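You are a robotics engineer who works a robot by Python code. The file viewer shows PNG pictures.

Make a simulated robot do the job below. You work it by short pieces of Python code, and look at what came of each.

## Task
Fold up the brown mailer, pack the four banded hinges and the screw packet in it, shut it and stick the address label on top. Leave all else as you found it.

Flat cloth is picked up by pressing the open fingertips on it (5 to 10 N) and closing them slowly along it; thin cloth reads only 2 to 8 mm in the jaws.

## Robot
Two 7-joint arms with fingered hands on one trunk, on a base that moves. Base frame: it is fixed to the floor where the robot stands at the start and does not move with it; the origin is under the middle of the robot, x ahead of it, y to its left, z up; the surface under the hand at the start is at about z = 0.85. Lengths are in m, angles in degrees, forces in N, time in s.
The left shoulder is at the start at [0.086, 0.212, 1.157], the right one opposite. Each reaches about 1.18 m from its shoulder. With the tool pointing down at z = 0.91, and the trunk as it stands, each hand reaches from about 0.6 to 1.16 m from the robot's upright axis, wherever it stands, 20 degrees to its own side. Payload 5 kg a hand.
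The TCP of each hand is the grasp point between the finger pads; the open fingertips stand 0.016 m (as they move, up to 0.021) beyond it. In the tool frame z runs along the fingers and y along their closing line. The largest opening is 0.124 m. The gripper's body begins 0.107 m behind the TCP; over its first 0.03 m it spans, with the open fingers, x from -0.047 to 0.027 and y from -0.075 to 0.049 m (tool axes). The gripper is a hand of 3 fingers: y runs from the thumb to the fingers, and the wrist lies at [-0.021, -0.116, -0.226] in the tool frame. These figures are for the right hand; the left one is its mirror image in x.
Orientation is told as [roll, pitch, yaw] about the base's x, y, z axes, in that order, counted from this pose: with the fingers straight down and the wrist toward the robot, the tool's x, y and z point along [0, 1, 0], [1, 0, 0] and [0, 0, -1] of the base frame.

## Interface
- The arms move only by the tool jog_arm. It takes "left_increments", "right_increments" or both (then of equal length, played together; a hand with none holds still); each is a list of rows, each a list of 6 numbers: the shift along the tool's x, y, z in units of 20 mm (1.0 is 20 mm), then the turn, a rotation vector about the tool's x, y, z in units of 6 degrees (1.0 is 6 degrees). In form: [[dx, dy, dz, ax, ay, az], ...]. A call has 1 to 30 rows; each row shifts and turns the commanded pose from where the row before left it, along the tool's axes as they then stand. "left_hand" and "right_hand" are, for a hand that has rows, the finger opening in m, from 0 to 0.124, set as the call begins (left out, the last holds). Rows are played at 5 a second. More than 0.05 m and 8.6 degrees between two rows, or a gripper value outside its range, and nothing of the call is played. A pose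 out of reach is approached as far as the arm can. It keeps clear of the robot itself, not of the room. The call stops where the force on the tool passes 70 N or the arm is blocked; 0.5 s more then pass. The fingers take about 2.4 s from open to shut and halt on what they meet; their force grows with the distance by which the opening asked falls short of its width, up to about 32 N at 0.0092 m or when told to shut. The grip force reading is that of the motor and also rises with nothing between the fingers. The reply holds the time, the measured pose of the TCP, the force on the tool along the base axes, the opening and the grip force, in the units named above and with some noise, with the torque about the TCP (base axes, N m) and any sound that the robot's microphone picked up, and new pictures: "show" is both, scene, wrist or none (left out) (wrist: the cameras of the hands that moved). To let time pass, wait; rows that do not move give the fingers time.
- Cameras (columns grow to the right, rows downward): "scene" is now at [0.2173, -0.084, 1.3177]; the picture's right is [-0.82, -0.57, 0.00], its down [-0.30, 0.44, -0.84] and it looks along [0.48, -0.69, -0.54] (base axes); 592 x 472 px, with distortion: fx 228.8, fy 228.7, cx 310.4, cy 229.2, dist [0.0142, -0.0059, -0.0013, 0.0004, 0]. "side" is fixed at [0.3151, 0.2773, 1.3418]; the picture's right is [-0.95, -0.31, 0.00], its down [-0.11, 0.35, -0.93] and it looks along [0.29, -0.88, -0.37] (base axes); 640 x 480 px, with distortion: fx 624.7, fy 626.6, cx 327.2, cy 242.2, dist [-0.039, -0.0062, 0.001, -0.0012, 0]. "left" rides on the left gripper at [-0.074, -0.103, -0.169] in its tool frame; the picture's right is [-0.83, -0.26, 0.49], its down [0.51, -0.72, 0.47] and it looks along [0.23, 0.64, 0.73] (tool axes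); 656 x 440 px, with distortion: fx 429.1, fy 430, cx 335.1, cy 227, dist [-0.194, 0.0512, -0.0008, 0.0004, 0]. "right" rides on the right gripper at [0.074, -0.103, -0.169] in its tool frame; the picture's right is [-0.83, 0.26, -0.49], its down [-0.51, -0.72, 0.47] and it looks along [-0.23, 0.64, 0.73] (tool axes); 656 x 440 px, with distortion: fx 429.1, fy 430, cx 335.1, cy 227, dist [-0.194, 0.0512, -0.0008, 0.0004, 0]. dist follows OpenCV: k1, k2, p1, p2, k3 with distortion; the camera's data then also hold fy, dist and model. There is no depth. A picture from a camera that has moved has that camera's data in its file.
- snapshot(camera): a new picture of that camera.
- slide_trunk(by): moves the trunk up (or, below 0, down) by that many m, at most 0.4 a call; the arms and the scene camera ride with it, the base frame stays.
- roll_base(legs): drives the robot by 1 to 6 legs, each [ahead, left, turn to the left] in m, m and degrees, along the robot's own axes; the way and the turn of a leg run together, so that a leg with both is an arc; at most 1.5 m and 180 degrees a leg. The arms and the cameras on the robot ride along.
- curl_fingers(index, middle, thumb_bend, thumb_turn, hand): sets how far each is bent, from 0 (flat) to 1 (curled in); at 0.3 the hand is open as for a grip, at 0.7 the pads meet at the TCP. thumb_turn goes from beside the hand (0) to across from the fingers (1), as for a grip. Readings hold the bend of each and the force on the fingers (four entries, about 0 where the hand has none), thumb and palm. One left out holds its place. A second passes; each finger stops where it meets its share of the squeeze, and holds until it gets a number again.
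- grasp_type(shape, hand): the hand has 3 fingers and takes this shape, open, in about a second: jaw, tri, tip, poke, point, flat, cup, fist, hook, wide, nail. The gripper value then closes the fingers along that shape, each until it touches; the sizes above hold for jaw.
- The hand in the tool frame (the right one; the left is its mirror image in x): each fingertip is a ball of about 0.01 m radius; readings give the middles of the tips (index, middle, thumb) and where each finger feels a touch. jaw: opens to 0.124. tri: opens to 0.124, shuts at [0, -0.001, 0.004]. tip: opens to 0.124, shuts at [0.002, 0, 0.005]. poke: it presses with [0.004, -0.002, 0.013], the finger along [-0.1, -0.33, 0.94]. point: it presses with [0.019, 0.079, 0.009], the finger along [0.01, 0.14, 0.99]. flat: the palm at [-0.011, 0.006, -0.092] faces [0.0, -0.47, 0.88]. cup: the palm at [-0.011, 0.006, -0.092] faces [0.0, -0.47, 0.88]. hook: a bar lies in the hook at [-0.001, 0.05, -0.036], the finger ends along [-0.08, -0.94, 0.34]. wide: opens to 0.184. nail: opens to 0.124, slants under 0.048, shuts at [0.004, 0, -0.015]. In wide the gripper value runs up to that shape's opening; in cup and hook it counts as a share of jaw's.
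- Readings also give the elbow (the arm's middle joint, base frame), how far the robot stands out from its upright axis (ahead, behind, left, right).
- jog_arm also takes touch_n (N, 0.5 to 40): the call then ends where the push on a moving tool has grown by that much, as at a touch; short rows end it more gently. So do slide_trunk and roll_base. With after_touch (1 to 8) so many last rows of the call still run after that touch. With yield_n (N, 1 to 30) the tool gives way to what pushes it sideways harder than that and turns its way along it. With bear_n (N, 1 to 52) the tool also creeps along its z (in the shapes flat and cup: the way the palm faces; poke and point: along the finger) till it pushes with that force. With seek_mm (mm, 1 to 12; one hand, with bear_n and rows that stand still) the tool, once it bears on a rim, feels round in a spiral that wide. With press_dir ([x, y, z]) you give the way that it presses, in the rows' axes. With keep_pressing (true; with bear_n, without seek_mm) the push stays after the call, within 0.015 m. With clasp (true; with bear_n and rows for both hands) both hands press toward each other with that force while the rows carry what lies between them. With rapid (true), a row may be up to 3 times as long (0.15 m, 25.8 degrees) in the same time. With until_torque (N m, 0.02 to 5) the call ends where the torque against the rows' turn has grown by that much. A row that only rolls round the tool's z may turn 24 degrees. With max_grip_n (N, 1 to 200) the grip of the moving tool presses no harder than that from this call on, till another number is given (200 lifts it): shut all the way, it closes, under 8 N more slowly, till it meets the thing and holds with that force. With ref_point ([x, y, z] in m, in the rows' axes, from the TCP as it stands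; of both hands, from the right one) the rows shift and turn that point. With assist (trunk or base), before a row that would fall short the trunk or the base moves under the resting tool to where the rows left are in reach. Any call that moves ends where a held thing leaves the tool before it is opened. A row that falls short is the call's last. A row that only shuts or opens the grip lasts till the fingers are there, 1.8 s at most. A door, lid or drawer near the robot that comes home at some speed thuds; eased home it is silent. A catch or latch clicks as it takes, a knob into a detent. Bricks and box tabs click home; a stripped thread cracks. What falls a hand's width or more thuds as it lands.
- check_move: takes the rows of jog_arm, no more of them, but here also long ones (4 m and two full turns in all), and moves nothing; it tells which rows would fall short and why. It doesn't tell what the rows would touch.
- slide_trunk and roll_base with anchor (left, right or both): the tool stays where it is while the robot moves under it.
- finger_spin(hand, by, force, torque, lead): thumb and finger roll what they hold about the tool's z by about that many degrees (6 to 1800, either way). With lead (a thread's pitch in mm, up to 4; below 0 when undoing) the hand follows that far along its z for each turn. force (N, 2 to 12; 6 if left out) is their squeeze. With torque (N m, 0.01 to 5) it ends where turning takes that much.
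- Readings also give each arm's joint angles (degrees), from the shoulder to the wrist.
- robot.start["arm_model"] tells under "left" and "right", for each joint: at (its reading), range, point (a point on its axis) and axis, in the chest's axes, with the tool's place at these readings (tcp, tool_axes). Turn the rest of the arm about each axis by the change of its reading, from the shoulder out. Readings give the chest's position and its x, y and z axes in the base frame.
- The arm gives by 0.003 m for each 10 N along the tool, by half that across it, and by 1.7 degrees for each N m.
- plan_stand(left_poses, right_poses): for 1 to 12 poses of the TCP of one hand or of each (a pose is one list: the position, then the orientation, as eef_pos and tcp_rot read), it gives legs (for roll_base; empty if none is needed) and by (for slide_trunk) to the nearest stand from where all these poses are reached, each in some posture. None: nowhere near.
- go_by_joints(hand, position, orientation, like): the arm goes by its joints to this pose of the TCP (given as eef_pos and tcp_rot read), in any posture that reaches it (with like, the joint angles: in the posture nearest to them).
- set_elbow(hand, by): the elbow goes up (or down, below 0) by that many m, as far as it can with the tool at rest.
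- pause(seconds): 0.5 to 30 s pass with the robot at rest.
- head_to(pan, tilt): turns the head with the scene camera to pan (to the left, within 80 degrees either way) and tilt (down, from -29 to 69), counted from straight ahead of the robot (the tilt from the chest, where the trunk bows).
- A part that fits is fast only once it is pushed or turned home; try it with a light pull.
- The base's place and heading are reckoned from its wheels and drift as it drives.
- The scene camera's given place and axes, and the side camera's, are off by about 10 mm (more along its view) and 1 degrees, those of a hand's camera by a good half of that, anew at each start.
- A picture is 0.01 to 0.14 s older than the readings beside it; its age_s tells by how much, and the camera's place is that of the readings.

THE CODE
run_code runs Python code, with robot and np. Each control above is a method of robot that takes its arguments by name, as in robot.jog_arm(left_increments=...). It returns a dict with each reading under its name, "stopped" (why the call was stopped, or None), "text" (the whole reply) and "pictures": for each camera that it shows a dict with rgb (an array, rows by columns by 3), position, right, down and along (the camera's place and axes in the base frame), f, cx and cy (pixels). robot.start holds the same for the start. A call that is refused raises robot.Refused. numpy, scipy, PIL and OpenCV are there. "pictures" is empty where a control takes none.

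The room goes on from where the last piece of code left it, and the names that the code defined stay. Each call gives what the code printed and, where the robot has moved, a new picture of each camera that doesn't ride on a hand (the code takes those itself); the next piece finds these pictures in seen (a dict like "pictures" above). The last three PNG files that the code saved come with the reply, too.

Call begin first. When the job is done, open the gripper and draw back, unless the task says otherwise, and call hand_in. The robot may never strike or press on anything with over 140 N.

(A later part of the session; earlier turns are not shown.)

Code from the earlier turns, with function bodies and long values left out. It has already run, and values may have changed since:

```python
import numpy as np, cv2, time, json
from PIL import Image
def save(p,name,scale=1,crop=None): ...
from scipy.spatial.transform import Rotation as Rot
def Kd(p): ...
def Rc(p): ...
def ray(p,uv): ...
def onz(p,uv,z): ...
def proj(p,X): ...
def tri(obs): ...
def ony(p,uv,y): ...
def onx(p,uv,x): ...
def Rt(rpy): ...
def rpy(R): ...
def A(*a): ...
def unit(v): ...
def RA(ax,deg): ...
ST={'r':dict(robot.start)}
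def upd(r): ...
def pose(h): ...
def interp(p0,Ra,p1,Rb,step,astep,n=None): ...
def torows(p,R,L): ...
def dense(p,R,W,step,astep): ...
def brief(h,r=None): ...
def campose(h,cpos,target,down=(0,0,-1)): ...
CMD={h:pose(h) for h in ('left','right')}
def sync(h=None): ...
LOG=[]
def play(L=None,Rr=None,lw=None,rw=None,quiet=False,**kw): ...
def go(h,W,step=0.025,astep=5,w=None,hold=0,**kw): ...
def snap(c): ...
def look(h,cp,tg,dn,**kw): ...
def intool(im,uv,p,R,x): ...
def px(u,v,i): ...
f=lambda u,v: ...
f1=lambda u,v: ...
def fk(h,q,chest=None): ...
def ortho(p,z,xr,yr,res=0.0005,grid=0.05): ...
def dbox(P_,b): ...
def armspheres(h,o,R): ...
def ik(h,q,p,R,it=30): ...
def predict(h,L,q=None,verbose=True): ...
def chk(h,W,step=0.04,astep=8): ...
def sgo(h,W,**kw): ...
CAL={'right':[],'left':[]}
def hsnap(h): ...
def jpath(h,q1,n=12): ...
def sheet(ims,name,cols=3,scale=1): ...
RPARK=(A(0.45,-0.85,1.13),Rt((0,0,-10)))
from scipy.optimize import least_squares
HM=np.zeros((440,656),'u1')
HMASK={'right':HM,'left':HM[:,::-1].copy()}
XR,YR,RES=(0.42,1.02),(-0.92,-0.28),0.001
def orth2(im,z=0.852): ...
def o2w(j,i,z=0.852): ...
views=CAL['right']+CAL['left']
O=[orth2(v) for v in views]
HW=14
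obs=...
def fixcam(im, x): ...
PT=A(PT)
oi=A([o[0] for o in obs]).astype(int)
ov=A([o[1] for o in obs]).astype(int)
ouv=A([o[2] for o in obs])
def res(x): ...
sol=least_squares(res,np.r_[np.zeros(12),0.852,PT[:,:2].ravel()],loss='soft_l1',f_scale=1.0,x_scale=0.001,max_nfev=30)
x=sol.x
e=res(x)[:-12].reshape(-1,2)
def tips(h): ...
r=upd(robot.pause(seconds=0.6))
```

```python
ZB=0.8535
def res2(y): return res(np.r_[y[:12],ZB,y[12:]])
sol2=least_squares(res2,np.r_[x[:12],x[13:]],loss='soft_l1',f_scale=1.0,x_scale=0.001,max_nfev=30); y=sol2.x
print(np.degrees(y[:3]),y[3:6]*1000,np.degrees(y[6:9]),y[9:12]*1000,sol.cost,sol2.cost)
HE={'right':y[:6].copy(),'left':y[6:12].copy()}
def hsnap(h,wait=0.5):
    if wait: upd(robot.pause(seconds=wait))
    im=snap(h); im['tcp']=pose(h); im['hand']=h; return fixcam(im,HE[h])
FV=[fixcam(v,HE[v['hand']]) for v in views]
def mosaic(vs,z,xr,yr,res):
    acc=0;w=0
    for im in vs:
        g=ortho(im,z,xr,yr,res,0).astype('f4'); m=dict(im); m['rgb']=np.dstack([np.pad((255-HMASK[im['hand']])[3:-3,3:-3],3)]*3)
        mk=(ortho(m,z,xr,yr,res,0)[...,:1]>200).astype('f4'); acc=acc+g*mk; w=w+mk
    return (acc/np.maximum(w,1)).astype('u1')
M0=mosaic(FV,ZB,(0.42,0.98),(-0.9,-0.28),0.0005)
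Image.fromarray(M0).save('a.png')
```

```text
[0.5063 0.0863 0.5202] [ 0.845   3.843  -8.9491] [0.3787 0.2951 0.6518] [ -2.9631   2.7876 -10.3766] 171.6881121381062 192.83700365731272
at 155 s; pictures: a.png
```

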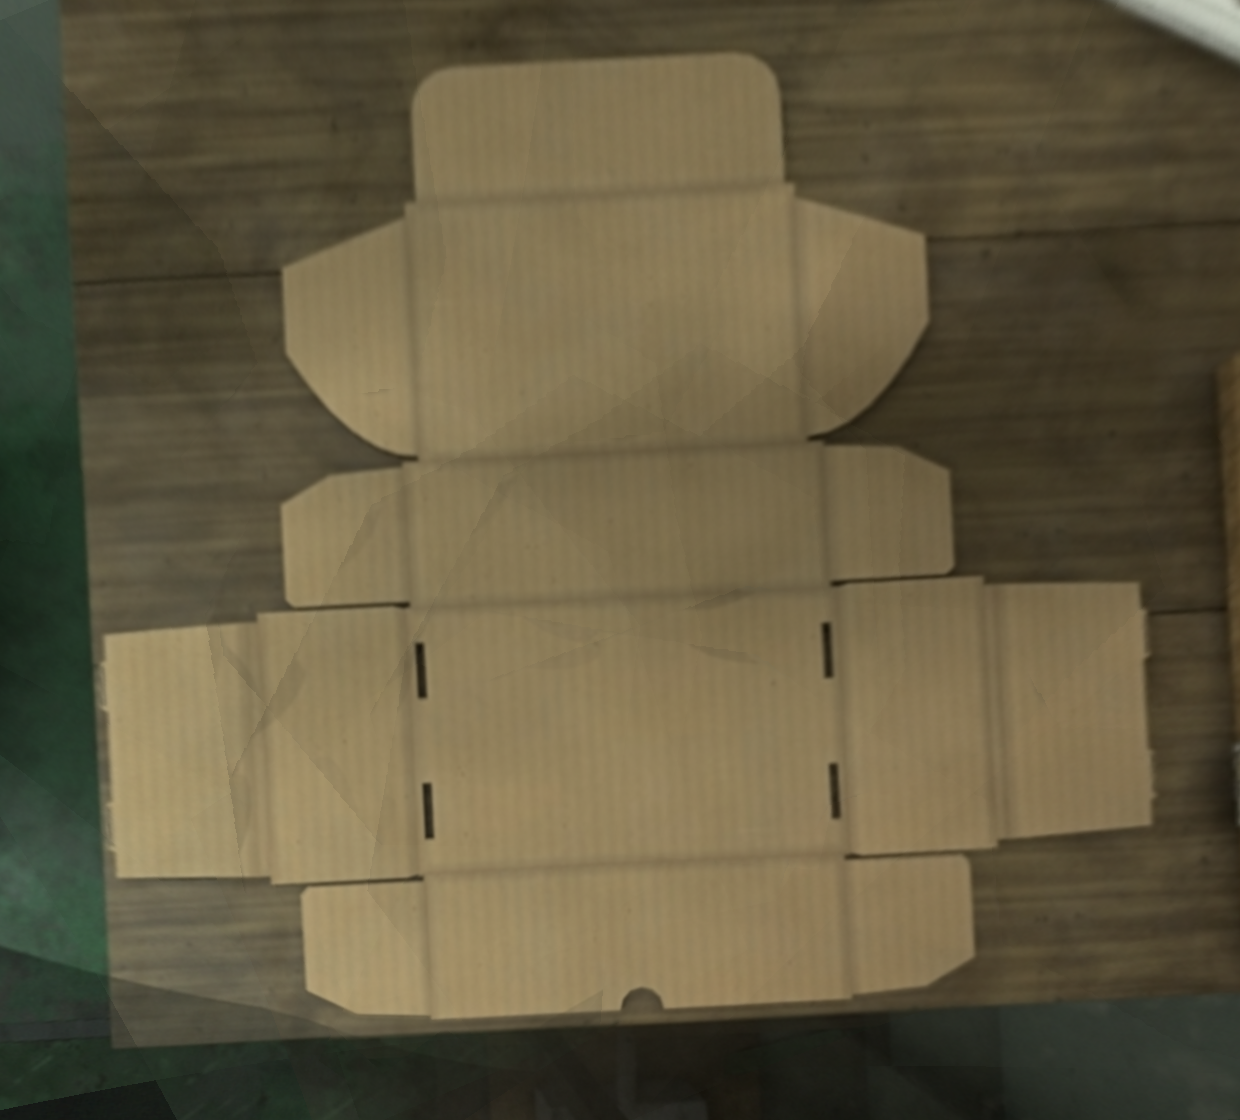

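```python
m2w=lambda c,r:A(0.98-0.0005*r,-0.28-0.0005*c)
C0=m2w(627.5,730.5); TH0=2.82
R2=lambda t:A([[np.cos(np.radians(t)),-np.sin(np.radians(t))],[np.sin(np.radians(t)),np.cos(np.radians(t))]])
for k,v in dict(slot=(421,670),slot2=(834,791),slot_end=(420,643),frontcrease=(636,866),backcrease=(621,597),lidcrease=(614,452),tuckcrease=(600,194),tuckend=(595,59),fwL=(432,1019),fwR=(851,997),
  earFL1=(302,891),earFL2=(307,991),earFL3=(357,1014),earFLc=(427,950),earFL0=(420,880),earBL1=(286,602),earBL2=(281,504),earBL3=(330,476),earBLc=(407,535),sideL=(413,745),sideR=(842,720),
  owL1=(258,613),owL2=(272,884),owR1=(983,577),owR2=(997,847),stripR=(1001,710),stripR0=(988,710),iwL1=(104,635),iwL2=(117,877),iwR1=(1139,583),iwR2=(1151,824),tabR=(1147,632),tabR2=(1154,775),
  wingL1=(282,268),wingL2=(286,352),wingL3=(345,425),wingL4=(412,456),wingL0=(405,218),wingLc=(415,335),lidL=(405,204),lidR=(794,184),tuckL=(412,110),tuckR=(779,95),wingR1=(925,236),wingR2=(929,321),wingRc=(798,315),
  tabcorner=(112,1047),tabedgeR=(1235,993),tabedgeL=(62,20)).items():
    print(k,(R2(TH0).T@(m2w(*v)-C0)*1000).round(1),end='; ')
print(C0)
```

```text
slot [ 35.3 101.6]; slot2 [ -35.3 -101.6]; slot_end [ 48.8 101.5]; frontcrease [-67.9  -0.9]; backcrease [66.8 -0. ]; lidcrease [139.4  -0.1]; tuckcrease [268.6   0.5]; tuckend [336.1  -0.3]; fwL [-139.3  104.7]; fwR [-138.6 -105.1]; earFL1 [-72.1 166.5]; earFL2 [-122.2  166.5]; earFL3 [-134.9  142.1]; earFLc [-104.7  105.5]; earFL0 [-69.6 107.3]; earBL1 [ 72.6 167.4]; earBL2 [121.6 167.5]; earBL3 [134.4 142.3]; earBLc [103.1 105.3]; sideL [ -2.  107.5]; sideR [  -0.  -107.4]; owL1 [ 67.8 181.6]; owL2 [-67.9 181.3]; owR1 [  67.9 -181.3]; owR2 [ -67.3 -181.7]; stripR [   1. -187.]; stripR0 [   1.4 -180.5]; iwL1 [ 60.6 259.1]; iwL2 [-60.6 258.5];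 iwR1 [  61.1 -259.1]; iwR2 [ -59.6 -259.1]; tabR [  36.4 -261.9]; tabR2 [ -35.2 -261.8]; wingL1 [239.5 161.2]; wingL2 [197.4 161.2]; wingL3 [159.5 133.6]; wingL4 [142.4 100.9]; wingL0 [261.4  98.5]; wingLc [202.7  96.4]; lidL [268.4  98.2]; lidR [268.8 -96.6]; tuckL [315.2  92.4]; tuckR [313.6 -91.3]; wingR1 [ 239.6 -160.7]; wingR2 [ 197.1 -160.6]; wingRc [203.3 -95.4]; tabcorner [-145.4  265.2]; tabedgeR [-146.  -296.9]; tabedgeL [368.7 264.9]; [ 0.6147 -0.5938]
at 155 s; pictures: none, as the robot has not moved
```

```python
BOX={'c':A(C0[0],C0[1],0.852),'th':TH0}
def BR(): return RA((0,0,1),BOX['th'])
def B(u,v,z=0): return BOX['c']+BR()@A(u,v,z)
def toB(P_): return (A(P_)-BOX['c'])@BR()
def BRt(o): return BR()@Rt(o)
TR=RA((0,0,1),TH0); TC=A(C0[0],C0[1],0.85)
def toT(P_): return (A(P_)-TC)@TR
# panel: parent, hinge point, hinge axis (positive = valley fold), outline (flat, mm)
def mir(P_,s): return [(a,b*s) for a,b in P_]
PAN={'base':(None,None,None,[(-67.3,-107.5),(67.3,-107.5),(67.3,107.5),(-67.3,107.5)]),
 'front':('base',(-67.3,0),(0,1,0),[(-67.3,105),(-139,105),(-139,10),(-130,5),(-130,-5),(-139,-10),(-139,-105),(-67.3,-105)]),
 'back':('base',(67.3,0),(0,-1,0),[(67.3,105),(139.4,105),(139.4,-105),(67.3,-105)]),
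 'lid':('back',(139.4,0),(0,-1,0),[(139.4,97),(268.6,97),(268.6,-97),(139.4,-97)]),
 'tuck':('lid',(268.6,0),(0,-1,0),[(268.6,92),(316,92),(330,86),(336,72),(336,-72),(330,-86),(316,-92),(268.6,-92)])}
for n,s in (('L',1),('R',-1)):
    PAN['ef'+n]=('front',(0,105.3*s),(s,0,0),mir([(-70.5,105.3),(-70.5,164),(-73,167),(-122,167),(-135,142),(-137,105.3)],s))
    PAN['eb'+n]=('back',(0,105.3*s),(s,0,0),mir([(70.5,105.3),(70.5,164),(73,167),(122,167),(134.5,142),(137,105.3)],s))
    PAN['ow'+n]=('base',(0,107.5*s),(s,0,0),mir([(-67.7,107.5),(-67.7,180.8),(67.7,180.8),(67.7,107.5)],s))
    PAN['st'+n]=('ow'+n,(0,180.8*s),(s,0,0),mir([(-64,180.8),(-64,187),(64,187),(64,180.8)],s))
    PAN['iw'+n]=('st'+n,(0,187*s),(s,0,0),mir([(-64,187),(-60.6,259),(-47,259),(-46,262),(-24,262),(-23,259),(23,259),(24,262),(46,262),(47,259),(60.6,259),(64,187)],s))
    PAN['wg'+n]=('lid',(0,96*s),(s,0,0),mir([(142,96),(143,108),(149,121),(159.5,133.6),(177,148),(197.3,161),(239.5,161),(262,96)],s))
ANG={k:0. for k in PAN}
def ptf(k,ang=None):
    ang=ANG if ang is None else ang
    par,hp,ax,_=PAN[k]
    if par is None: return np.eye(3),np.zeros(3)
    R,t=ptf(par,ang); Q=RA(ax,ang[k]); h=A(hp[0],hp[1],0)/1000
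    return R@Q,R@(h-Q@h)+t
def ppt(k,uv,ang=None,n=0):
    R,t=ptf(k,ang); uv=A(uv).reshape(-1,2); X=np.c_[uv/1000,np.full(len(uv),n)]@R.T+t
    return X@BR().T+BOX['c']
def overlay(im,scale=2,crop=None,ang=None,keys=None,gain=1.3,extra=None):
    a=cv2.resize(np.clip(im['rgb']*gain,0,255).astype('u1'),None,fx=scale,fy=scale,interpolation=cv2.INTER_CUBIC)
    def line(X,col):
        Xc=(X-A(im['position']))@Rc(im).T; ok=(Xc[:,2]>0.02)&(np.hypot(Xc[:,0],Xc[:,1])<1.6*Xc[:,2]); uv=(proj(im,X)+0.5)*scale-0.5
        for i in range(len(X)-1):
            if ok[i] and ok[i+1]: cv2.line(a,tuple((uv[i]*16).astype(int)),tuple((uv[i+1]*16).astype(int)),col,1,cv2.LINE_AA,4)
    for k in (PAN if keys is None else keys):
        o=A(PAN[k][3]); o=np.vstack([o,o[:1]]); o=np.vstack([np.linspace(o[i],o[i+1],6) for i in range(len(o)-1)])
        line(ppt(k,o,ang),{'e':(255,80,80),'o':(80,255,80),'i':(80,160,255),'w':(255,0,255)}.get(k[0],(0,255,255)))
    if keys is None or 'base' in keys:
        for su in (1,-1):
            for sv in (1,-1): line(ppt('base',[(22*su,101.6*sv),(48.6*su,101.6*sv)],ang,0.001),(255,255,0))
    if extra is not None:
        for X in A(extra).reshape(-1,3): cv2.drawMarker(a,tuple(((proj(im,X)[0]+0.5)*scale).astype(int)),(255,255,0),0,10,1)
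    if crop: a=a[int(crop[1]*scale):int(crop[3]*scale),int(crop[0]*scale):int(crop[2]*scale)]
    return a
Rl=BR()@RA((1,0,0),-1.2)@Rt((0,0,-90))
p0=B(0,0,0.0185); go('left',[(B(0,0,0.022),Rl),(p0,Rl)],hold=1,quiet=True)
r=go('left',[(p0,Rl)],hold=6,bear_n=5); print(tips('left')); sync('left')
p0=CMD['left'][0]; p1=p0+BR()@A(-0.01,0.03,0)
r=go('left',[(p1,None)],step=0.005,bear_n=5); sync('left')
im=hsnap('left'); BOX['c'][:2]+=(p1-p0)[:2]; save(overlay(im),'a.png')
```

```text
NOTE ["left joints allow a turn about the tool's z of: [40.0, -130.0]"]
left pos [0.6154, -0.5933, 0.8667] rot [0.1, -1.6, -87.5] F [0.1, 1.0, 4.2] w 0.1168 ff [0.0, 3.2, 0.1, 0.0, 1.5, 0.1] elb [0.4209, -0.0813, 1.0946] q [61.6, 6.5, -50.5, 57.1, 57.5, -57.4, -27.6] 
   err mm [ 0.7  0.4 -3.8] deg [-0.4 -0.1 -0.3]
   NOTE ["left joints allow a turn about the tool's z of: [40.0, -130.0]"]
[[ 0.6097 -0.6652  0.8649]
 [ 0.635  -0.6651  0.8637]
 [ 0.6117 -0.5204  0.863 ]]
left pos [0.6029, -0.5637, 0.8665] rot [0.3, -1.3, -87.5] F [0.4, 0.3, 8.2] w 0.1138 ff [0.0, 4.1, 0.0, 0.0, 2.8, 0.1] elb [0.4217, -0.0486, 1.0779] q [59.0, 10.2, -50.6, 64.5, 56.4, -59.2, -24.6] 
   err mm [-1.   0.1 -0.2] deg [ 0.3 -0.2  0. ]
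   NOTE ["left joints allow a turn about the tool's z of: [50.0, -150.0]"]
at 160 s; pictures: scene, side, a.png
```

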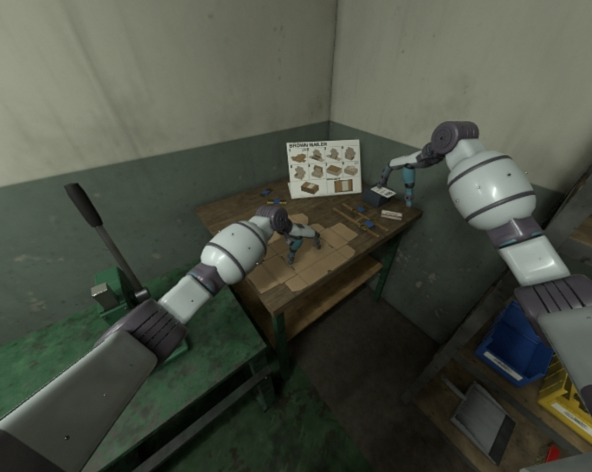

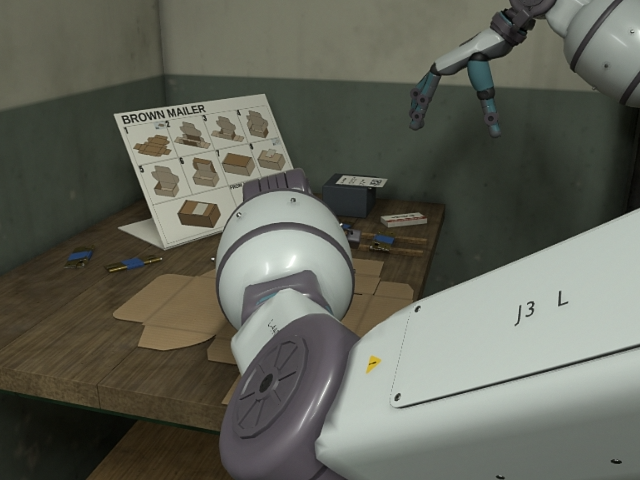

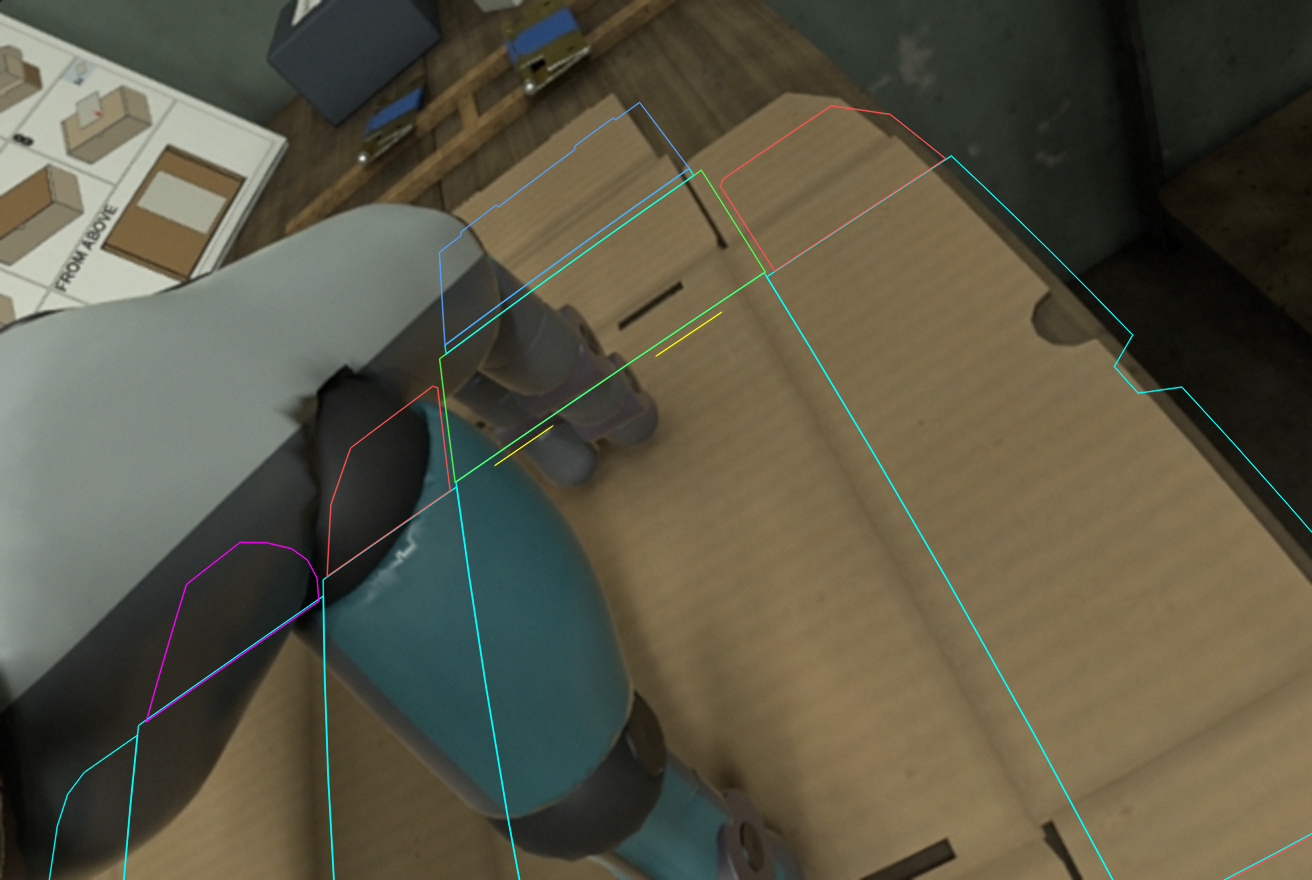

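```python
BOX['c'][:2]=C0
print(LOG[-1][:900])
save(overlay(im),'a.png')
```

```text
t: 159.4
left_eef_pos: [0.6029, -0.5637, 0.8665]
left_tcp_rot: [0.3, -1.3, -87.5]
left_force: [0.4, 0.3, 8.2]
left_wrist_torque: [-0.08, -0.03, -0.03]
left_grip_width: 0.1138
left_grip_force: 0.0
left_shape: jaw
left_bend: [0.3, 0.3, 0.37, 0.97]
left_finger forces: [0.0, 4.1, 0.0, 0.0, 2.8, 0.1]
left_fingertips: [[-0.0088, 0.0715, 0.0038], [0.015, 0.0709, 0.0045], [-0.0007, -0.0677, 0.0018]]
left_touch: [-, [0.0123, 0.0744, 0.0164], [-0.0048, -0.0749, 0.0119]]
left_joint angles: [59.0, 10.2, -50.6, 64.5, 56.4, -59.2, -24.6]
left_elbow: [0.4217, -0.0486, 1.0779]
right_eef_pos: [0.4493, -0.8501, 1.1308]
right_tcp_rot: [0.3, -0.3, -9.9]
right_force: [0.1, -0.6, 0.2]
right_wrist_torque: [0.04, 0.03, -0.01]
right_grip_width: 0.122
right_grip_force: 0.1
right_shape: jaw
right_bend: [0.31, 0.3, 0.3, 0.97]
right_finger forces: [0.1, 0.0, 0.0, 0.1, 0.0, 0.1]
right_fingertips: [[0.0084, 0.0716, 0.
at 160 s; pictures: a.png
```

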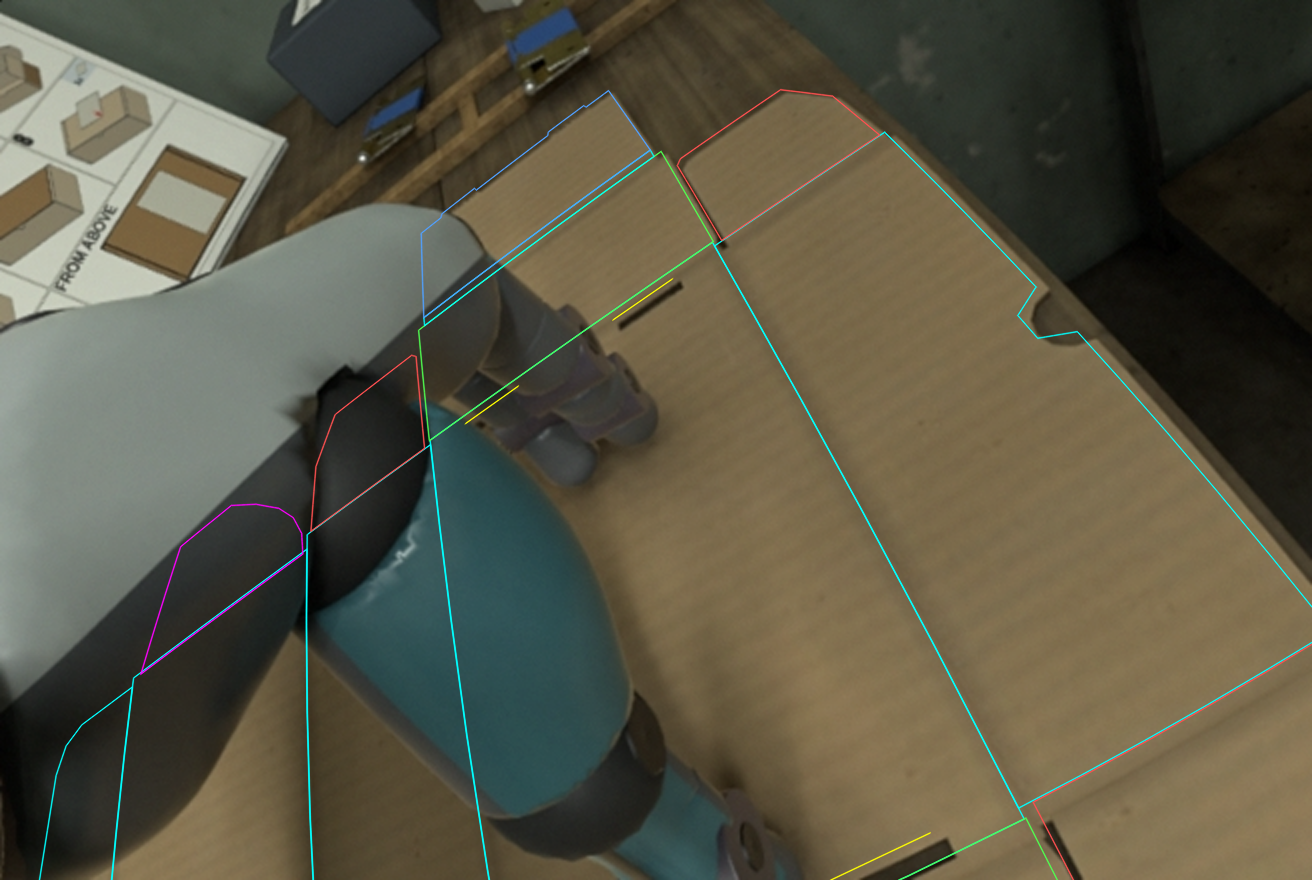

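```python
sync('left'); go('left',[(CMD['left'][0]+A(0,0,0.05),None)],quiet=True)
ims=[]
upd(robot.grasp_type(shape='nail',hand='right'))
for w in (0.07,0.045,0.02,0.0):
    r=go('right',[CMD['right']],w=w,hold=8,quiet=True); print(w,r['right_fingertips'],r['right_bend'])
    a=snap('right')['rgb'][150:440,150:480]; b=snap('side')['rgb'][40:170,380:530]
    ims.append(np.vstack([cv2.resize(a,(450,395)),cv2.resize(b,None,fx=3,fy=3,interpolation=cv2.INTER_CUBIC)]))
sheet([np.clip(i*1.5,0,255).astype('u1') for i in ims],'a.png',4,1)
```

```text
NOTE ["left joints allow a turn about the tool's z of: [60.0, -160.0]"]
   NOTE ["right joints allow a turn about the tool's z of: [90.0, -100.0]"]
0.07 [[0.0008, 0.0449, 0.0039], [-0.0126, -0.0037, -0.0573], [-0.001, -0.0461, 0.0029]] [0.48, 0.93, 0.5, 1.0]
   NOTE ["right joints allow a turn about the tool's z of: [90.0, -100.0]"]
0.045 [[0.003, 0.0323, -0.015], [-0.0126, -0.0037, -0.0573], [0.0016, -0.0335, -0.016]] [0.65, 0.93, 0.46, 1.0]
   NOTE ["right joints allow a turn about the tool's z of: [90.0, -100.0]"]
0.02 [[0.0045, 0.0196, -0.0135], [-0.0126, -0.0037, -0.0573], [0.0026, -0.0211, -0.0151]] [0.72, 0.93, 0.5, 1.0]
   NOTE ["right joints allow a turn about the tool's z of: [90.0, -100.0]"]
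0.0 [[0.0066, 0.0052, -0.0146], [-0.0135, -0.0034, -0.0693], [0.0026, -0.0087, -0.0165]] [0.76, 1.0, 0.55, 1.0]
at 176 s; pictures: scene, side, a.png
```

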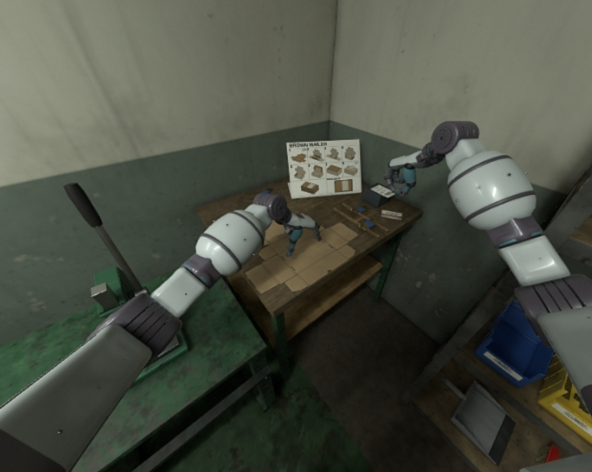

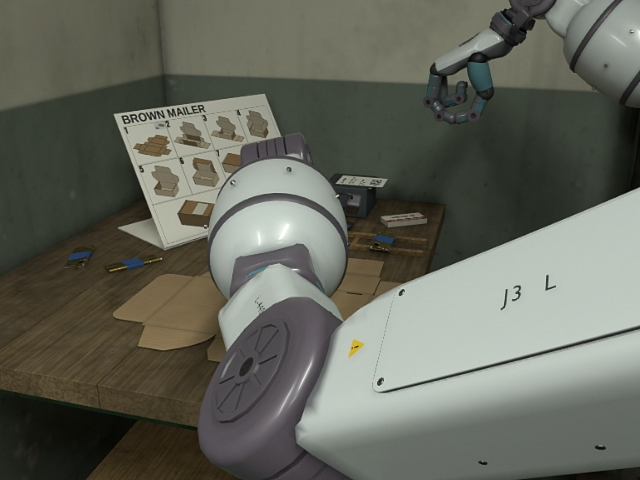

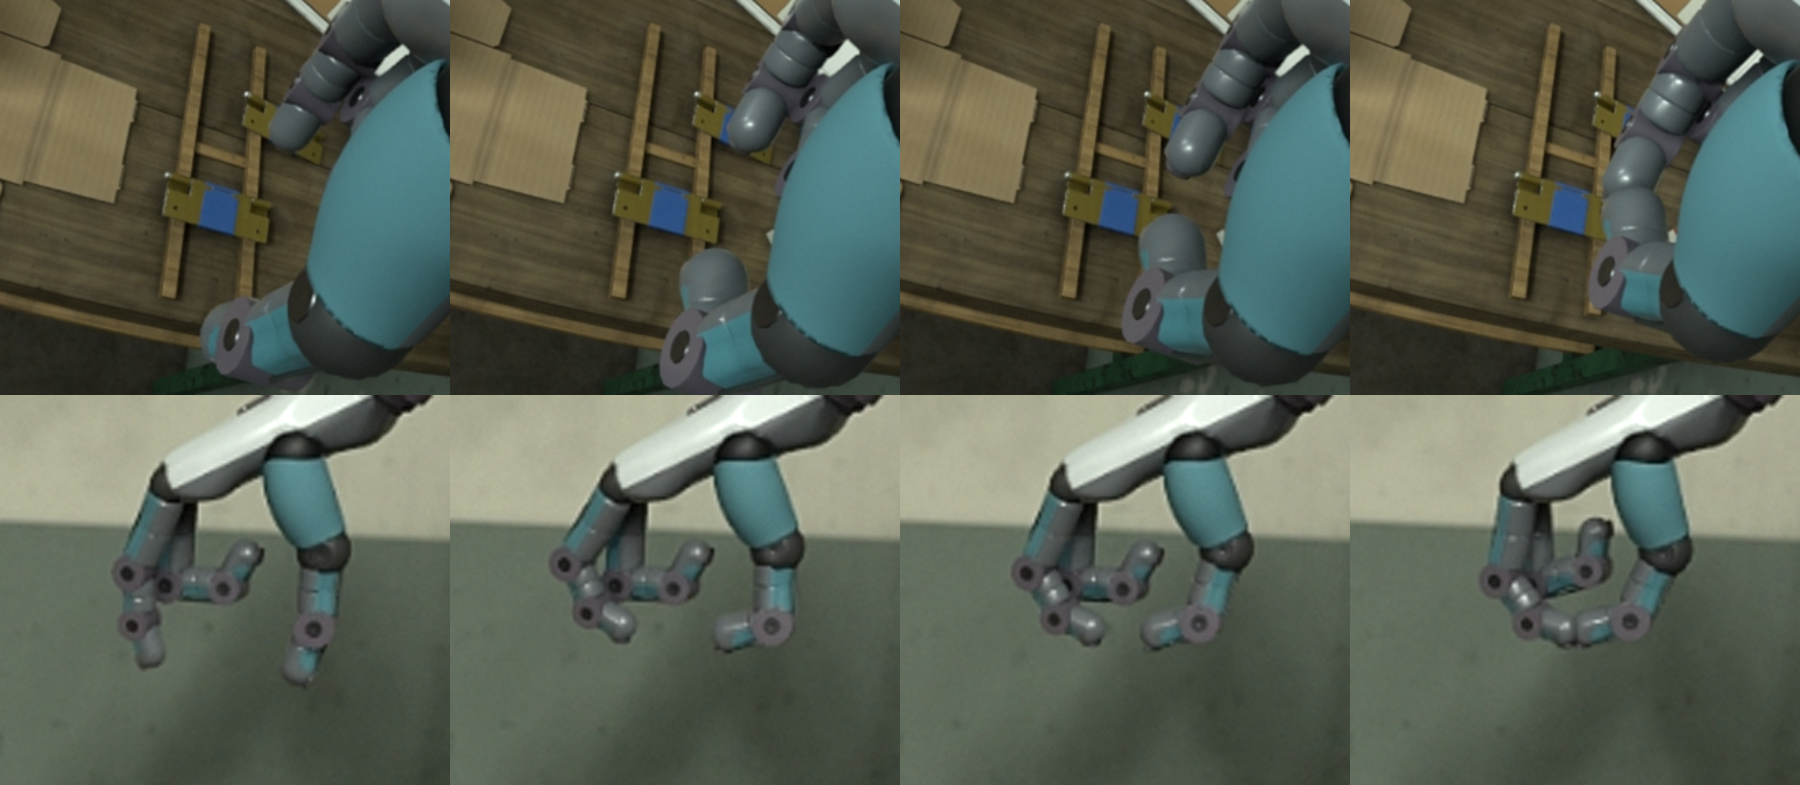

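```python
_play=play
import io,contextlib
def play(*a,**k):
    b=io.StringIO()
    with contextlib.redirect_stdout(b): r=_play(*a,**k)
    for l in b.getvalue().split('\n'):
        if l.startswith('   NOTE'):
            ex=[e for e in eval(l[8:]) if 'joints allow' not in e and not e.startswith('stopped in')]
            if ex: print('   NOTE',ex)
        elif l: print(l.replace("; the commanded pose now lies on the row's line, as far along as the tool got",''))
    return r
def tipT(h,i=0): return A(ST['r'][h+'_fingertips'][i])
def tp(h,Pt,R,i=0):
    t=tipT(h,i) if np.isscalar(i) else A(i)
    return (A(Pt)-R@t,R)
def fix(h,p=None,R=None,**kw):
    if p is None: p,R=CMD[h]
    sync(h); return go(h,[(p,R)],hold=1,quiet=True,**kw)
def shape(h,s):
    upd(robot.grasp_type(shape=s,hand=h)); upd(robot.pause(seconds=0.5)); print(h,s,ST['r'][h+'_fingertips'])
def touch(h,d,n=2,step=0.002):
    r=go(h,[(CMD[h][0]+A(d),None)],step=step,touch_n=n,quiet=True); return r
shape('left','poke'); shape('right','poke')
RL=BRt((0,0,-25)); RR=BRt((0,0,0))
sgo('left',[tp('left',B(0.088,0.222,0.08),RL),tp('left',B(0.088,0.222,0.022),RL)],hold=1,quiet=True); fix('left')
sgo('right',[tp('right',B(0.088,-0.222,0.12),RR),tp('right',B(0.088,-0.222,0.022),RR)],hold=1,quiet=True); fix('right')
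for h in ('left','right'):
    touch(h,(0,0,-0.02)); print(h,tips(h)[0],toB(tips(h)[0]),ST['r'].get(h+'_touch'))
```

```text
left poke [[-0.0044, 0.0006, 0.0042], [0.0133, -0.0039, -0.0558], [-0.0092, -0.0057, -0.0489]]
right poke [[0.0043, -0.0007, 0.0026], [-0.0128, -0.0057, -0.0569], [0.0085, -0.004, -0.0506]]
  pred left clear (0.061, 'fore', 'press') ikerr 0.0000 q [ 46.  24. -42.  89.  15. -76.  45.] elb [0.4  0.09 1.03]
  pred right clear (0.043, 'fore', 'shelf') ikerr 0.0341 q [ 75.  11. -23.  18.  51. -49. -46.] elb [ 0.21 -0.57  1.2 ]
  CHECK right hand would fall short: row 8, 9, 10, 11 (row 8: the arm is stretched; short by 0.021 m and 1.0 degrees; the last pose is in reach with the trunk moved by -0.05 m; with assist the robot looks for a place from which the rows are in reach)
right fingertips at the last pose, as now bent (base frame): [[0.715, -0.811, 0.876], [0.71, -0.829, 0.937], [0.71, -0.808, 0.93]]
Traceback (most recent call last):
  File "code27", line 27, in <module>
    sgo('right',[tp('right',B(0.088,-0.222,0.12),RR),tp('right',B(0.088,-0.222,0.022),RR)],hold=1,quiet=True); fix('right')
    ~~~^^^^^^^^^^^^^^^^^^^^^^^^^^^^^^^^^^^^^^^^^^^^^^^^^^^^^^^^^^^^^^^^^^^^^^^^^^^^^^^^^^^^^^^^^^^^^^^^^^^^^^
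  File "code15", line 44, in sgo
    if not chk(h,W): raise RuntimeError('not clear')
                     ^^^^^^^^^^^^^^^^^^^^^^^^^^^^^^^
RuntimeError: not clear
at 187 s; pictures: scene, side
```

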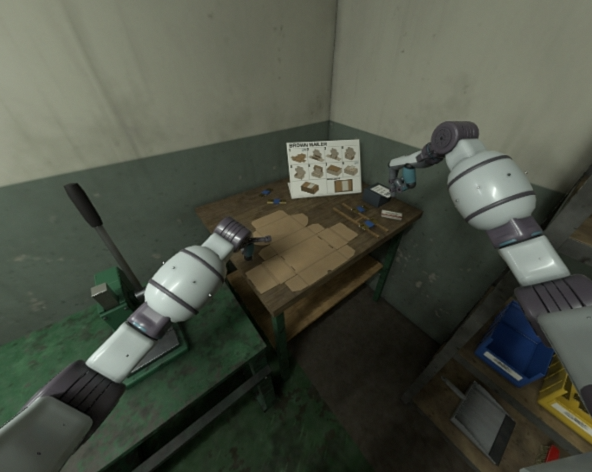

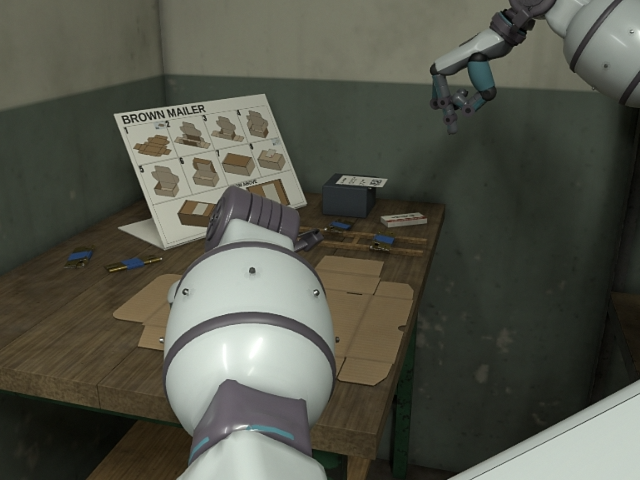

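```python
RR=BRt((0,-18,-35))
sgo('right',[tp('right',B(0.088,-0.215,0.12),RR),tp('right',B(0.088,-0.215,0.022),RR)],hold=1,quiet=True); fix('right')
for h in ('left','right'):
    touch(h,(0,0,-0.02)); print(h,tips(h)[0],toB(tips(h)[0]),ST['r'].get(h+'_touch'))
sheet([overlay(hsnap(h),1) for h in ('left','right')],'a.png',2,1.3)
```

```text
pred right clear (0.044, 'fore', 'shelf') ikerr 0.0000 q [ 59.  15. -29.  46.  14. -36.  21.] elb [ 0.14 -0.56  1.09]
left pos [0.6935, -0.3641, 0.8648] rot [0.0, -0.1, -22.1] F [-0.6, 0.2, 1.1] w 0.0 ff [0.5, 0.0, 0.0, 0.0, 0.1, 0.0] elb [0.3923, 0.0885, 1.0215] q [45.5, 22.9, -40.9, 87.8, 14.2, -75.1, 44.3] STOP stopped in row 10 (left hand): the force on the tool changed by as much as was asked
   err mm [ 0.7 -0.7  6.6] deg [-0.  -0.1  0.1]
left [ 0.6924 -0.3684  0.8606] [0.0886 0.2213 0.0086] [[-0.0078, 0.0056, 0.0144], None, None]
right pos [0.7097, -0.8037, 0.8627] rot [0.0, -17.8, -32.1] F [-0.3, 1.3, 0.7] w 0.0 ff [0.9, 0.0, 0.0, 0.0, 0.0, 0.1] elb [0.1418, -0.5545, 1.0905] q [58.7, 13.7, -27.2, 43.8, 12.8, -34.6, 19.9] STOP stopped in row 10 (right hand): the force on the tool changed by as much as was asked
   err mm [-0.1  2.7  5. ] deg [0.1 0.2 0.1]
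right [ 0.7131 -0.8015  0.8589] [ 0.088  -0.2123  0.0069] [[0.0057, 0.0022, 0.0137], None, None]
at 197 s; pictures: scene, side, a.png
```

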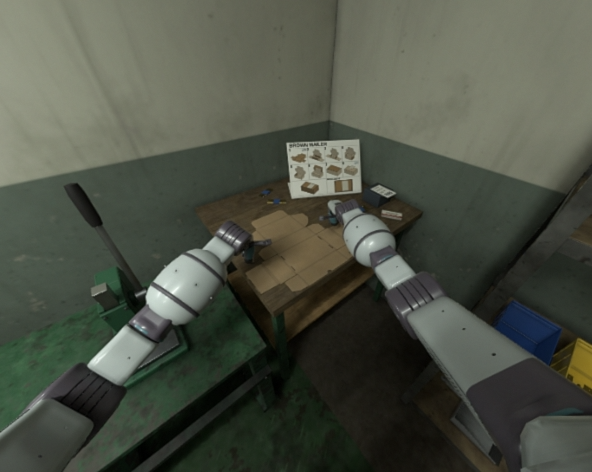

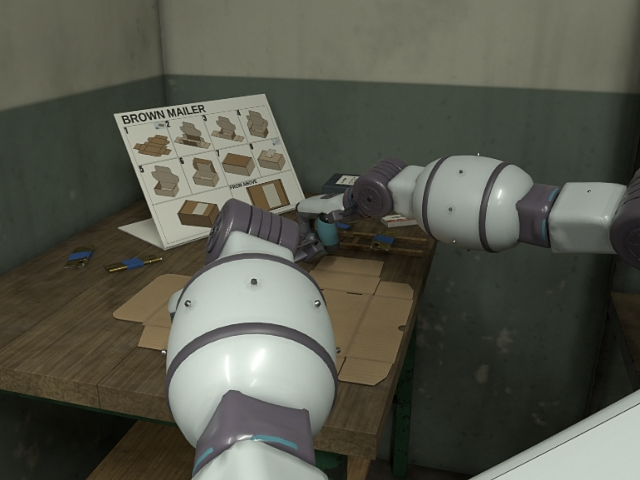

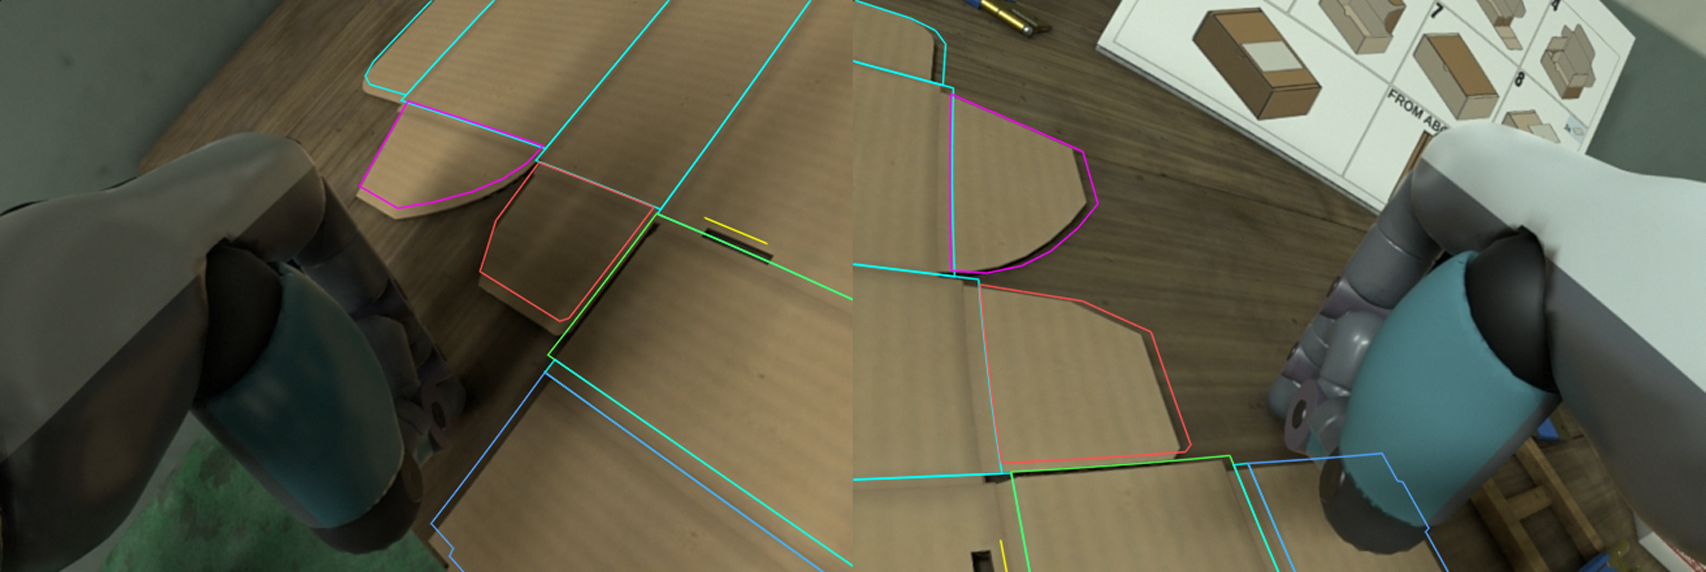

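```python
def go2(WL,WR,step=0.025,astep=5,hold=0,**kw):
    # same number of waypoints, played in step
    L=[];Rr=[];a=CMD['left'];b=CMD['right']
    for wl,wr in zip(WL,WR):
        wl=(A(wl[0]),a[1] if wl[1] is None else wl[1]); wr=(A(wr[0]),b[1] if wr[1] is None else wr[1])
        n=max(len(interp(*a,*wl,step,astep)),len(interp(*b,*wr,step,astep)))
        L+=interp(*a,*wl,step,astep,n); Rr+=interp(*b,*wr,step,astep,n); a,b=wl,wr
    return play(L=L+[L[-1]]*hold,Rr=Rr+[Rr[-1]]*hold,**kw)
def rel(h,d): return (CMD[h][0]+A(d),None)
sync(); d=BR()@A(-0.06,0,0); up=A(0,0,0.001)
go2([rel('left',up),rel('left',up+d)],[rel('right',up),rel('right',up+d)],step=0.004,hold=1)
for h in ('left','right'): print(toB(tips(h)[0]))
BOX['c'][:2]=C0+(BR()@A(-0.042,0.005,0))[:2]
sheet([overlay(hsnap(h),1) for h in ('left','right')],'a.png',2,1.3)
```

```text
left pos [0.6342, -0.3668, 0.8675] rot [0.0, -0.1, -22.1] F [0.3, 0.1, 0.9] w 0.0 ff [0.1, 0.0, 0.1, 0.1, 0.1, 0.0] elb [0.3731, 0.0995, 1.0037] q [41.7, 22.8, -41.8, 95.7, 10.9, -79.8, 47.7] 
   err mm [0.4 0.3 1.6] deg [0. 0. 0.]
right pos [0.6503, -0.8075, 0.8643] rot [0.0, -17.8, -32.1] F [0.5, -0.5, 0.7] w 0.0 ff [0.9, 0.0, 0.0, 0.0, 0.1, 0.0] elb [0.0736, -0.5708, 1.0507] q [50.6, 19.6, -25.4, 59.2, 13.7, -40.5, 21.0] 
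   err mm [ 0.3 -0.5  0.5] deg [0. 0. 0.]
[0.0293 0.2215 0.0113]
[ 0.0285 -0.2132  0.0085]
at 202 s; pictures: scene, side, a.png
```

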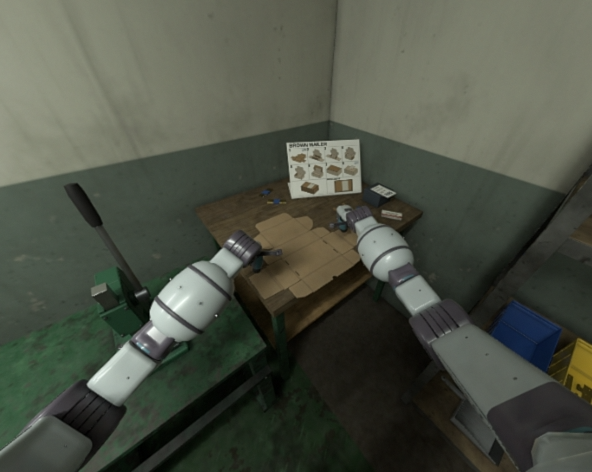

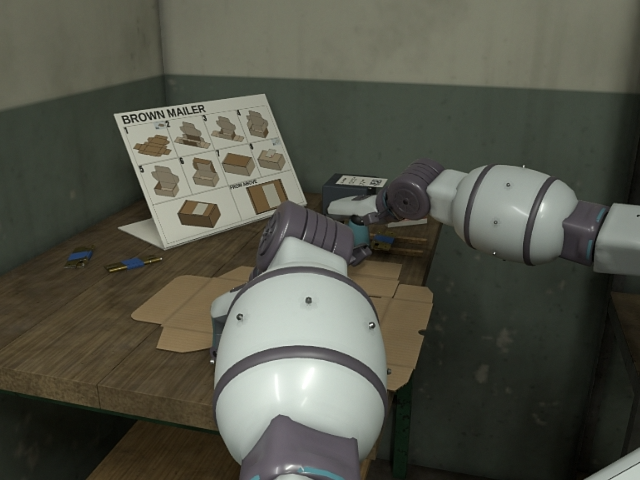

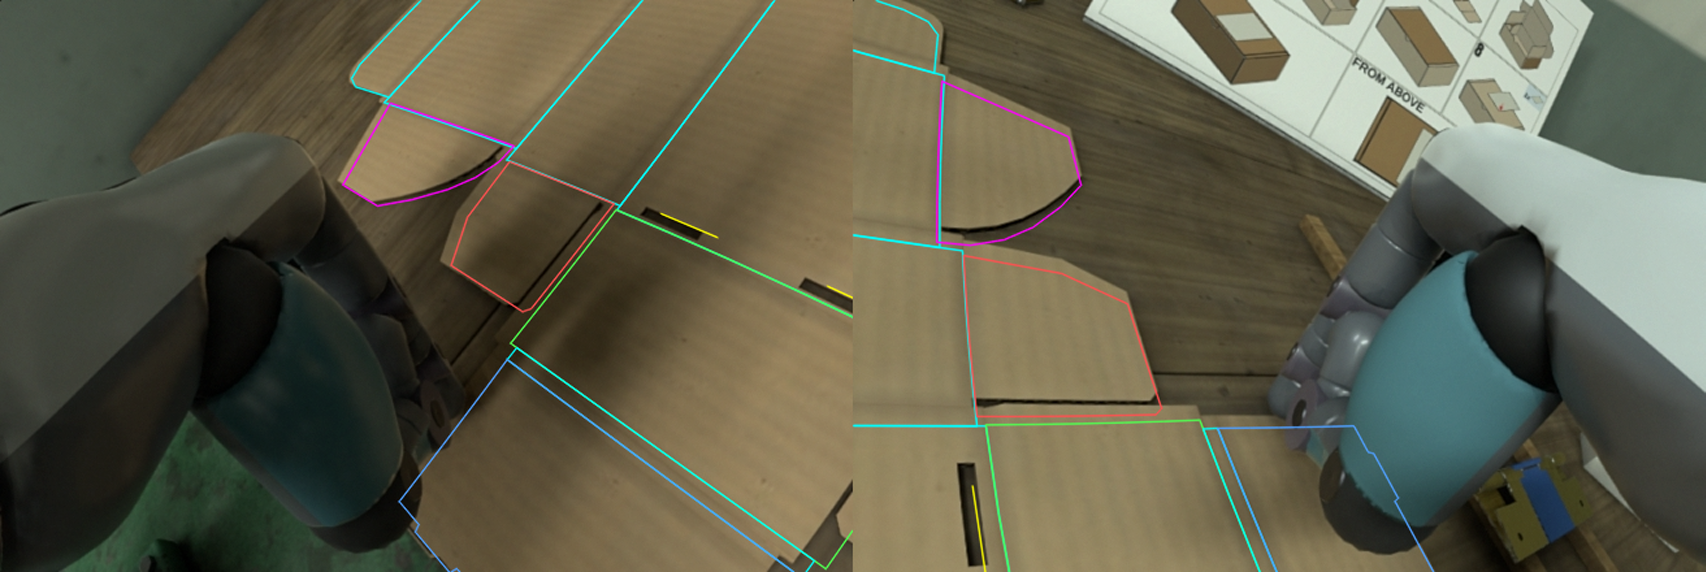

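```python
from matplotlib.path import Path as MPath
```

```text
Traceback (most recent call last):
  File "code30", line 2, in <module>
    from matplotlib.path import Path as MPath
ModuleNotFoundError: No module named 'matplotlib'
at 202 s; pictures: none, as the robot has not moved
```

```python
from scipy.ndimage import map_coordinates
def inpoly(Q,poly):
    poly=A(poly); x,y=Q[:,0],Q[:,1]; c=np.zeros(len(Q),bool)
    for i in range(len(poly)):
        (x1,y1),(x2,y2)=poly[i],poly[i-1]
        if y1!=y2: c^=((y1>y)!=(y2>y))&(x<(x2-x1)*(y-y1)/(y2-y1)+x1)
    return c
def hidden(X,cam,own):
    hid=np.zeros(len(X),bool); Xb=toB(X); cb=toB(cam)
    for k in PAN:
        if k==own: continue
        R,t=ptf(k); a=(Xb-t)@R; c=(cb-t)@R
        s=a[:,2]/(a[:,2]-c[2]+1e-12); ok=(s>0)&(s<1)&(np.abs(a[:,2])>0.004)
        hid|=ok&inpoly((a+(c-a)*s[:,None])[:,:2]*1000,PAN[k][3])
    return hid
def edge_samples(keys=None):
    out={}
    for k in (keys or PAN):
        o=A(PAN[k][3]); S=[]
        hinges=[(PAN[j][1],PAN[j][2],j) for j in PAN if PAN[j][0] and (j==k or PAN[j][0]==k)]
        for i in range(len(o)):
            a,b=o[i],o[(i+1)%len(o)]; L=np.linalg.norm(b-a)
            if L<9: continue
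            skip=False
            for hp,ax,j in hinges:
                c=0 if ax[0]==0 else 1
                if abs(a[c]-hp[c])<1.5 and abs(b[c]-hp[c])<1.5 and (abs(ANG[j])<25 or j!=k): skip=True
            if skip: continue
            n=max(1,int(L/7))
            for t in (np.arange(n)+0.5)/n: S.append(np.r_[a+(b-a)*t,(b-a)/L])
        if k=='base':
            for su in (1,-1):
                for sv in (1,-1):
                    for uu in (27,35,43): S+= [[uu*su,99.6*sv,1,0],[uu*su,103.6*sv,1,0]]
                    S+=[[21.7*su,101.6*sv,0,1],[48.8*su,101.6*sv,0,1]]
        if S: out[k]=A(S)
    return out
def getp(free): return A([{'x':BOX['c'][0]*1000,'y':BOX['c'][1]*1000,'z':BOX['c'][2]*1000,'th':BOX['th']}.get(f,ANG.get(f)) for f in free])
def setp(free,x):
    for f,v in zip(free,x):
        if f in ('x','y','z'): BOX['c']['xyz'.index(f)]=v/1000
        elif f=='th': BOX['th']=float(v)
        else: ANG[f]=float(v)
def fit(ims,free=('x','y','th'),keys=None,search=(14,9,6,4,3),pts=(),mask=True):
    free=list(free); x0=getp(free)
    if pts:
        def rp(x):
            setp(free,x); return np.r_[np.concatenate([proj(im,ppt(k,uv))[0]-A(px_) for im,k,uv,px_ in pts]),(x-x0)*0.02]
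        s=least_squares(rp,x0); setp(free,s.x); print('pts res',rp(s.x)[:-len(free)].round(1)); x0=s.x.copy()
    for sr in search:
        ES=edge_samples(keys); D=[]
        for im in ims:
            g=cv2.GaussianBlur(np.log(im['rgb'].astype('f4')[...,:2].mean(2)+12),(0,0),0.9); H,W=g.shape
            for k,S in ES.items():
                X=ppt(k,S[:,:2]); Xc=(X-A(im['position']))@Rc(im).T
                uv=proj(im,X); t=proj(im,ppt(k,S[:,:2]+S[:,2:]))-uv; t/=np.linalg.norm(t,axis=1,keepdims=True)+1e-9; n=np.c_[-t[:,1],t[:,0]]
                ok=(Xc[:,2]>0.03)&(np.hypot(Xc[:,0],Xc[:,1])<1.4*Xc[:,2])&(uv[:,0]>sr)&(uv[:,0]<W-sr-1)&(uv[:,1]>sr)&(uv[:,1]<H-sr-1)&~hidden(X,im['position'],k)
                if mask and 'hand' in im: ok[ok]&=HMASK[im['hand']][uv[ok,1].astype(int),uv[ok,0].astype(int)]==0
                if not ok.any(): continue
                s=np.arange(-sr-0.5,sr+0.6,0.5); pr=0
                for o in (-2,0,2):
                    Q=uv[ok,None]+n[ok,None]*s[None,:,None]+t[ok,None]*o; pr=pr+map_coordinates(g,[Q[...,1],Q[...,0]],order=1,mode='nearest')/3
                gr=np.abs(pr[:,2:]-pr[:,:-2]); j=(np.minimum(gr,0.12)+0.15*gr)*np.exp(-0.5*(s[1:-1]/(1.2*sr))**2); j=j.argmax(1); good=gr[np.arange(len(j)),j]>0.018
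                if good.any(): D.append((im,k,S[ok][good,:2],(uv[ok]+n[ok]*s[1:-1][j][:,None])[good],n[ok][good]))
        def rr(x):
            setp(free,x); return np.r_[np.concatenate([((proj(im,ppt(k,S))-q)*n).sum(1) for im,k,S,q,n in D]),(x-x0)*0.05]
        s=least_squares(rr,getp(free),loss='cauchy',f_scale=max(1,sr/4),max_nfev=12); setp(free,s.x)
    if search:
        e=rr(s.x)[:-len(free)]; print('fit n',len(e),'med %.2f'%np.median(np.abs(e)),end=' ')
    print({f:round(float(v),1) for f,v in zip(free,getp(free))},'inT',(toT(BOX['c'])[:2]*1000).round(1))
go2([rel('left',(0.005,0,0.14))],[rel('right',(0.005,0,0.02)) ],quiet=True)
go('right',[(A(0.55,-0.72,1.03),Rt((0,0,-10)))],quiet=True)
iL=hsnap('left'); iR=hsnap('right'); BOX['c'][:2]=C0+(BR()@A(-0.035,0.006,0))[:2]
fit([iL,iR]); sheet([overlay(i,1) for i in (iL,iR)],'a.png',2,1.3)
```

```text
fit n 353 med 0.50 {'x': 579.9, 'y': -589.7, 'th': 2.2} inT [-34.6   5.8]
at 207 s; pictures: scene, side, a.png
```

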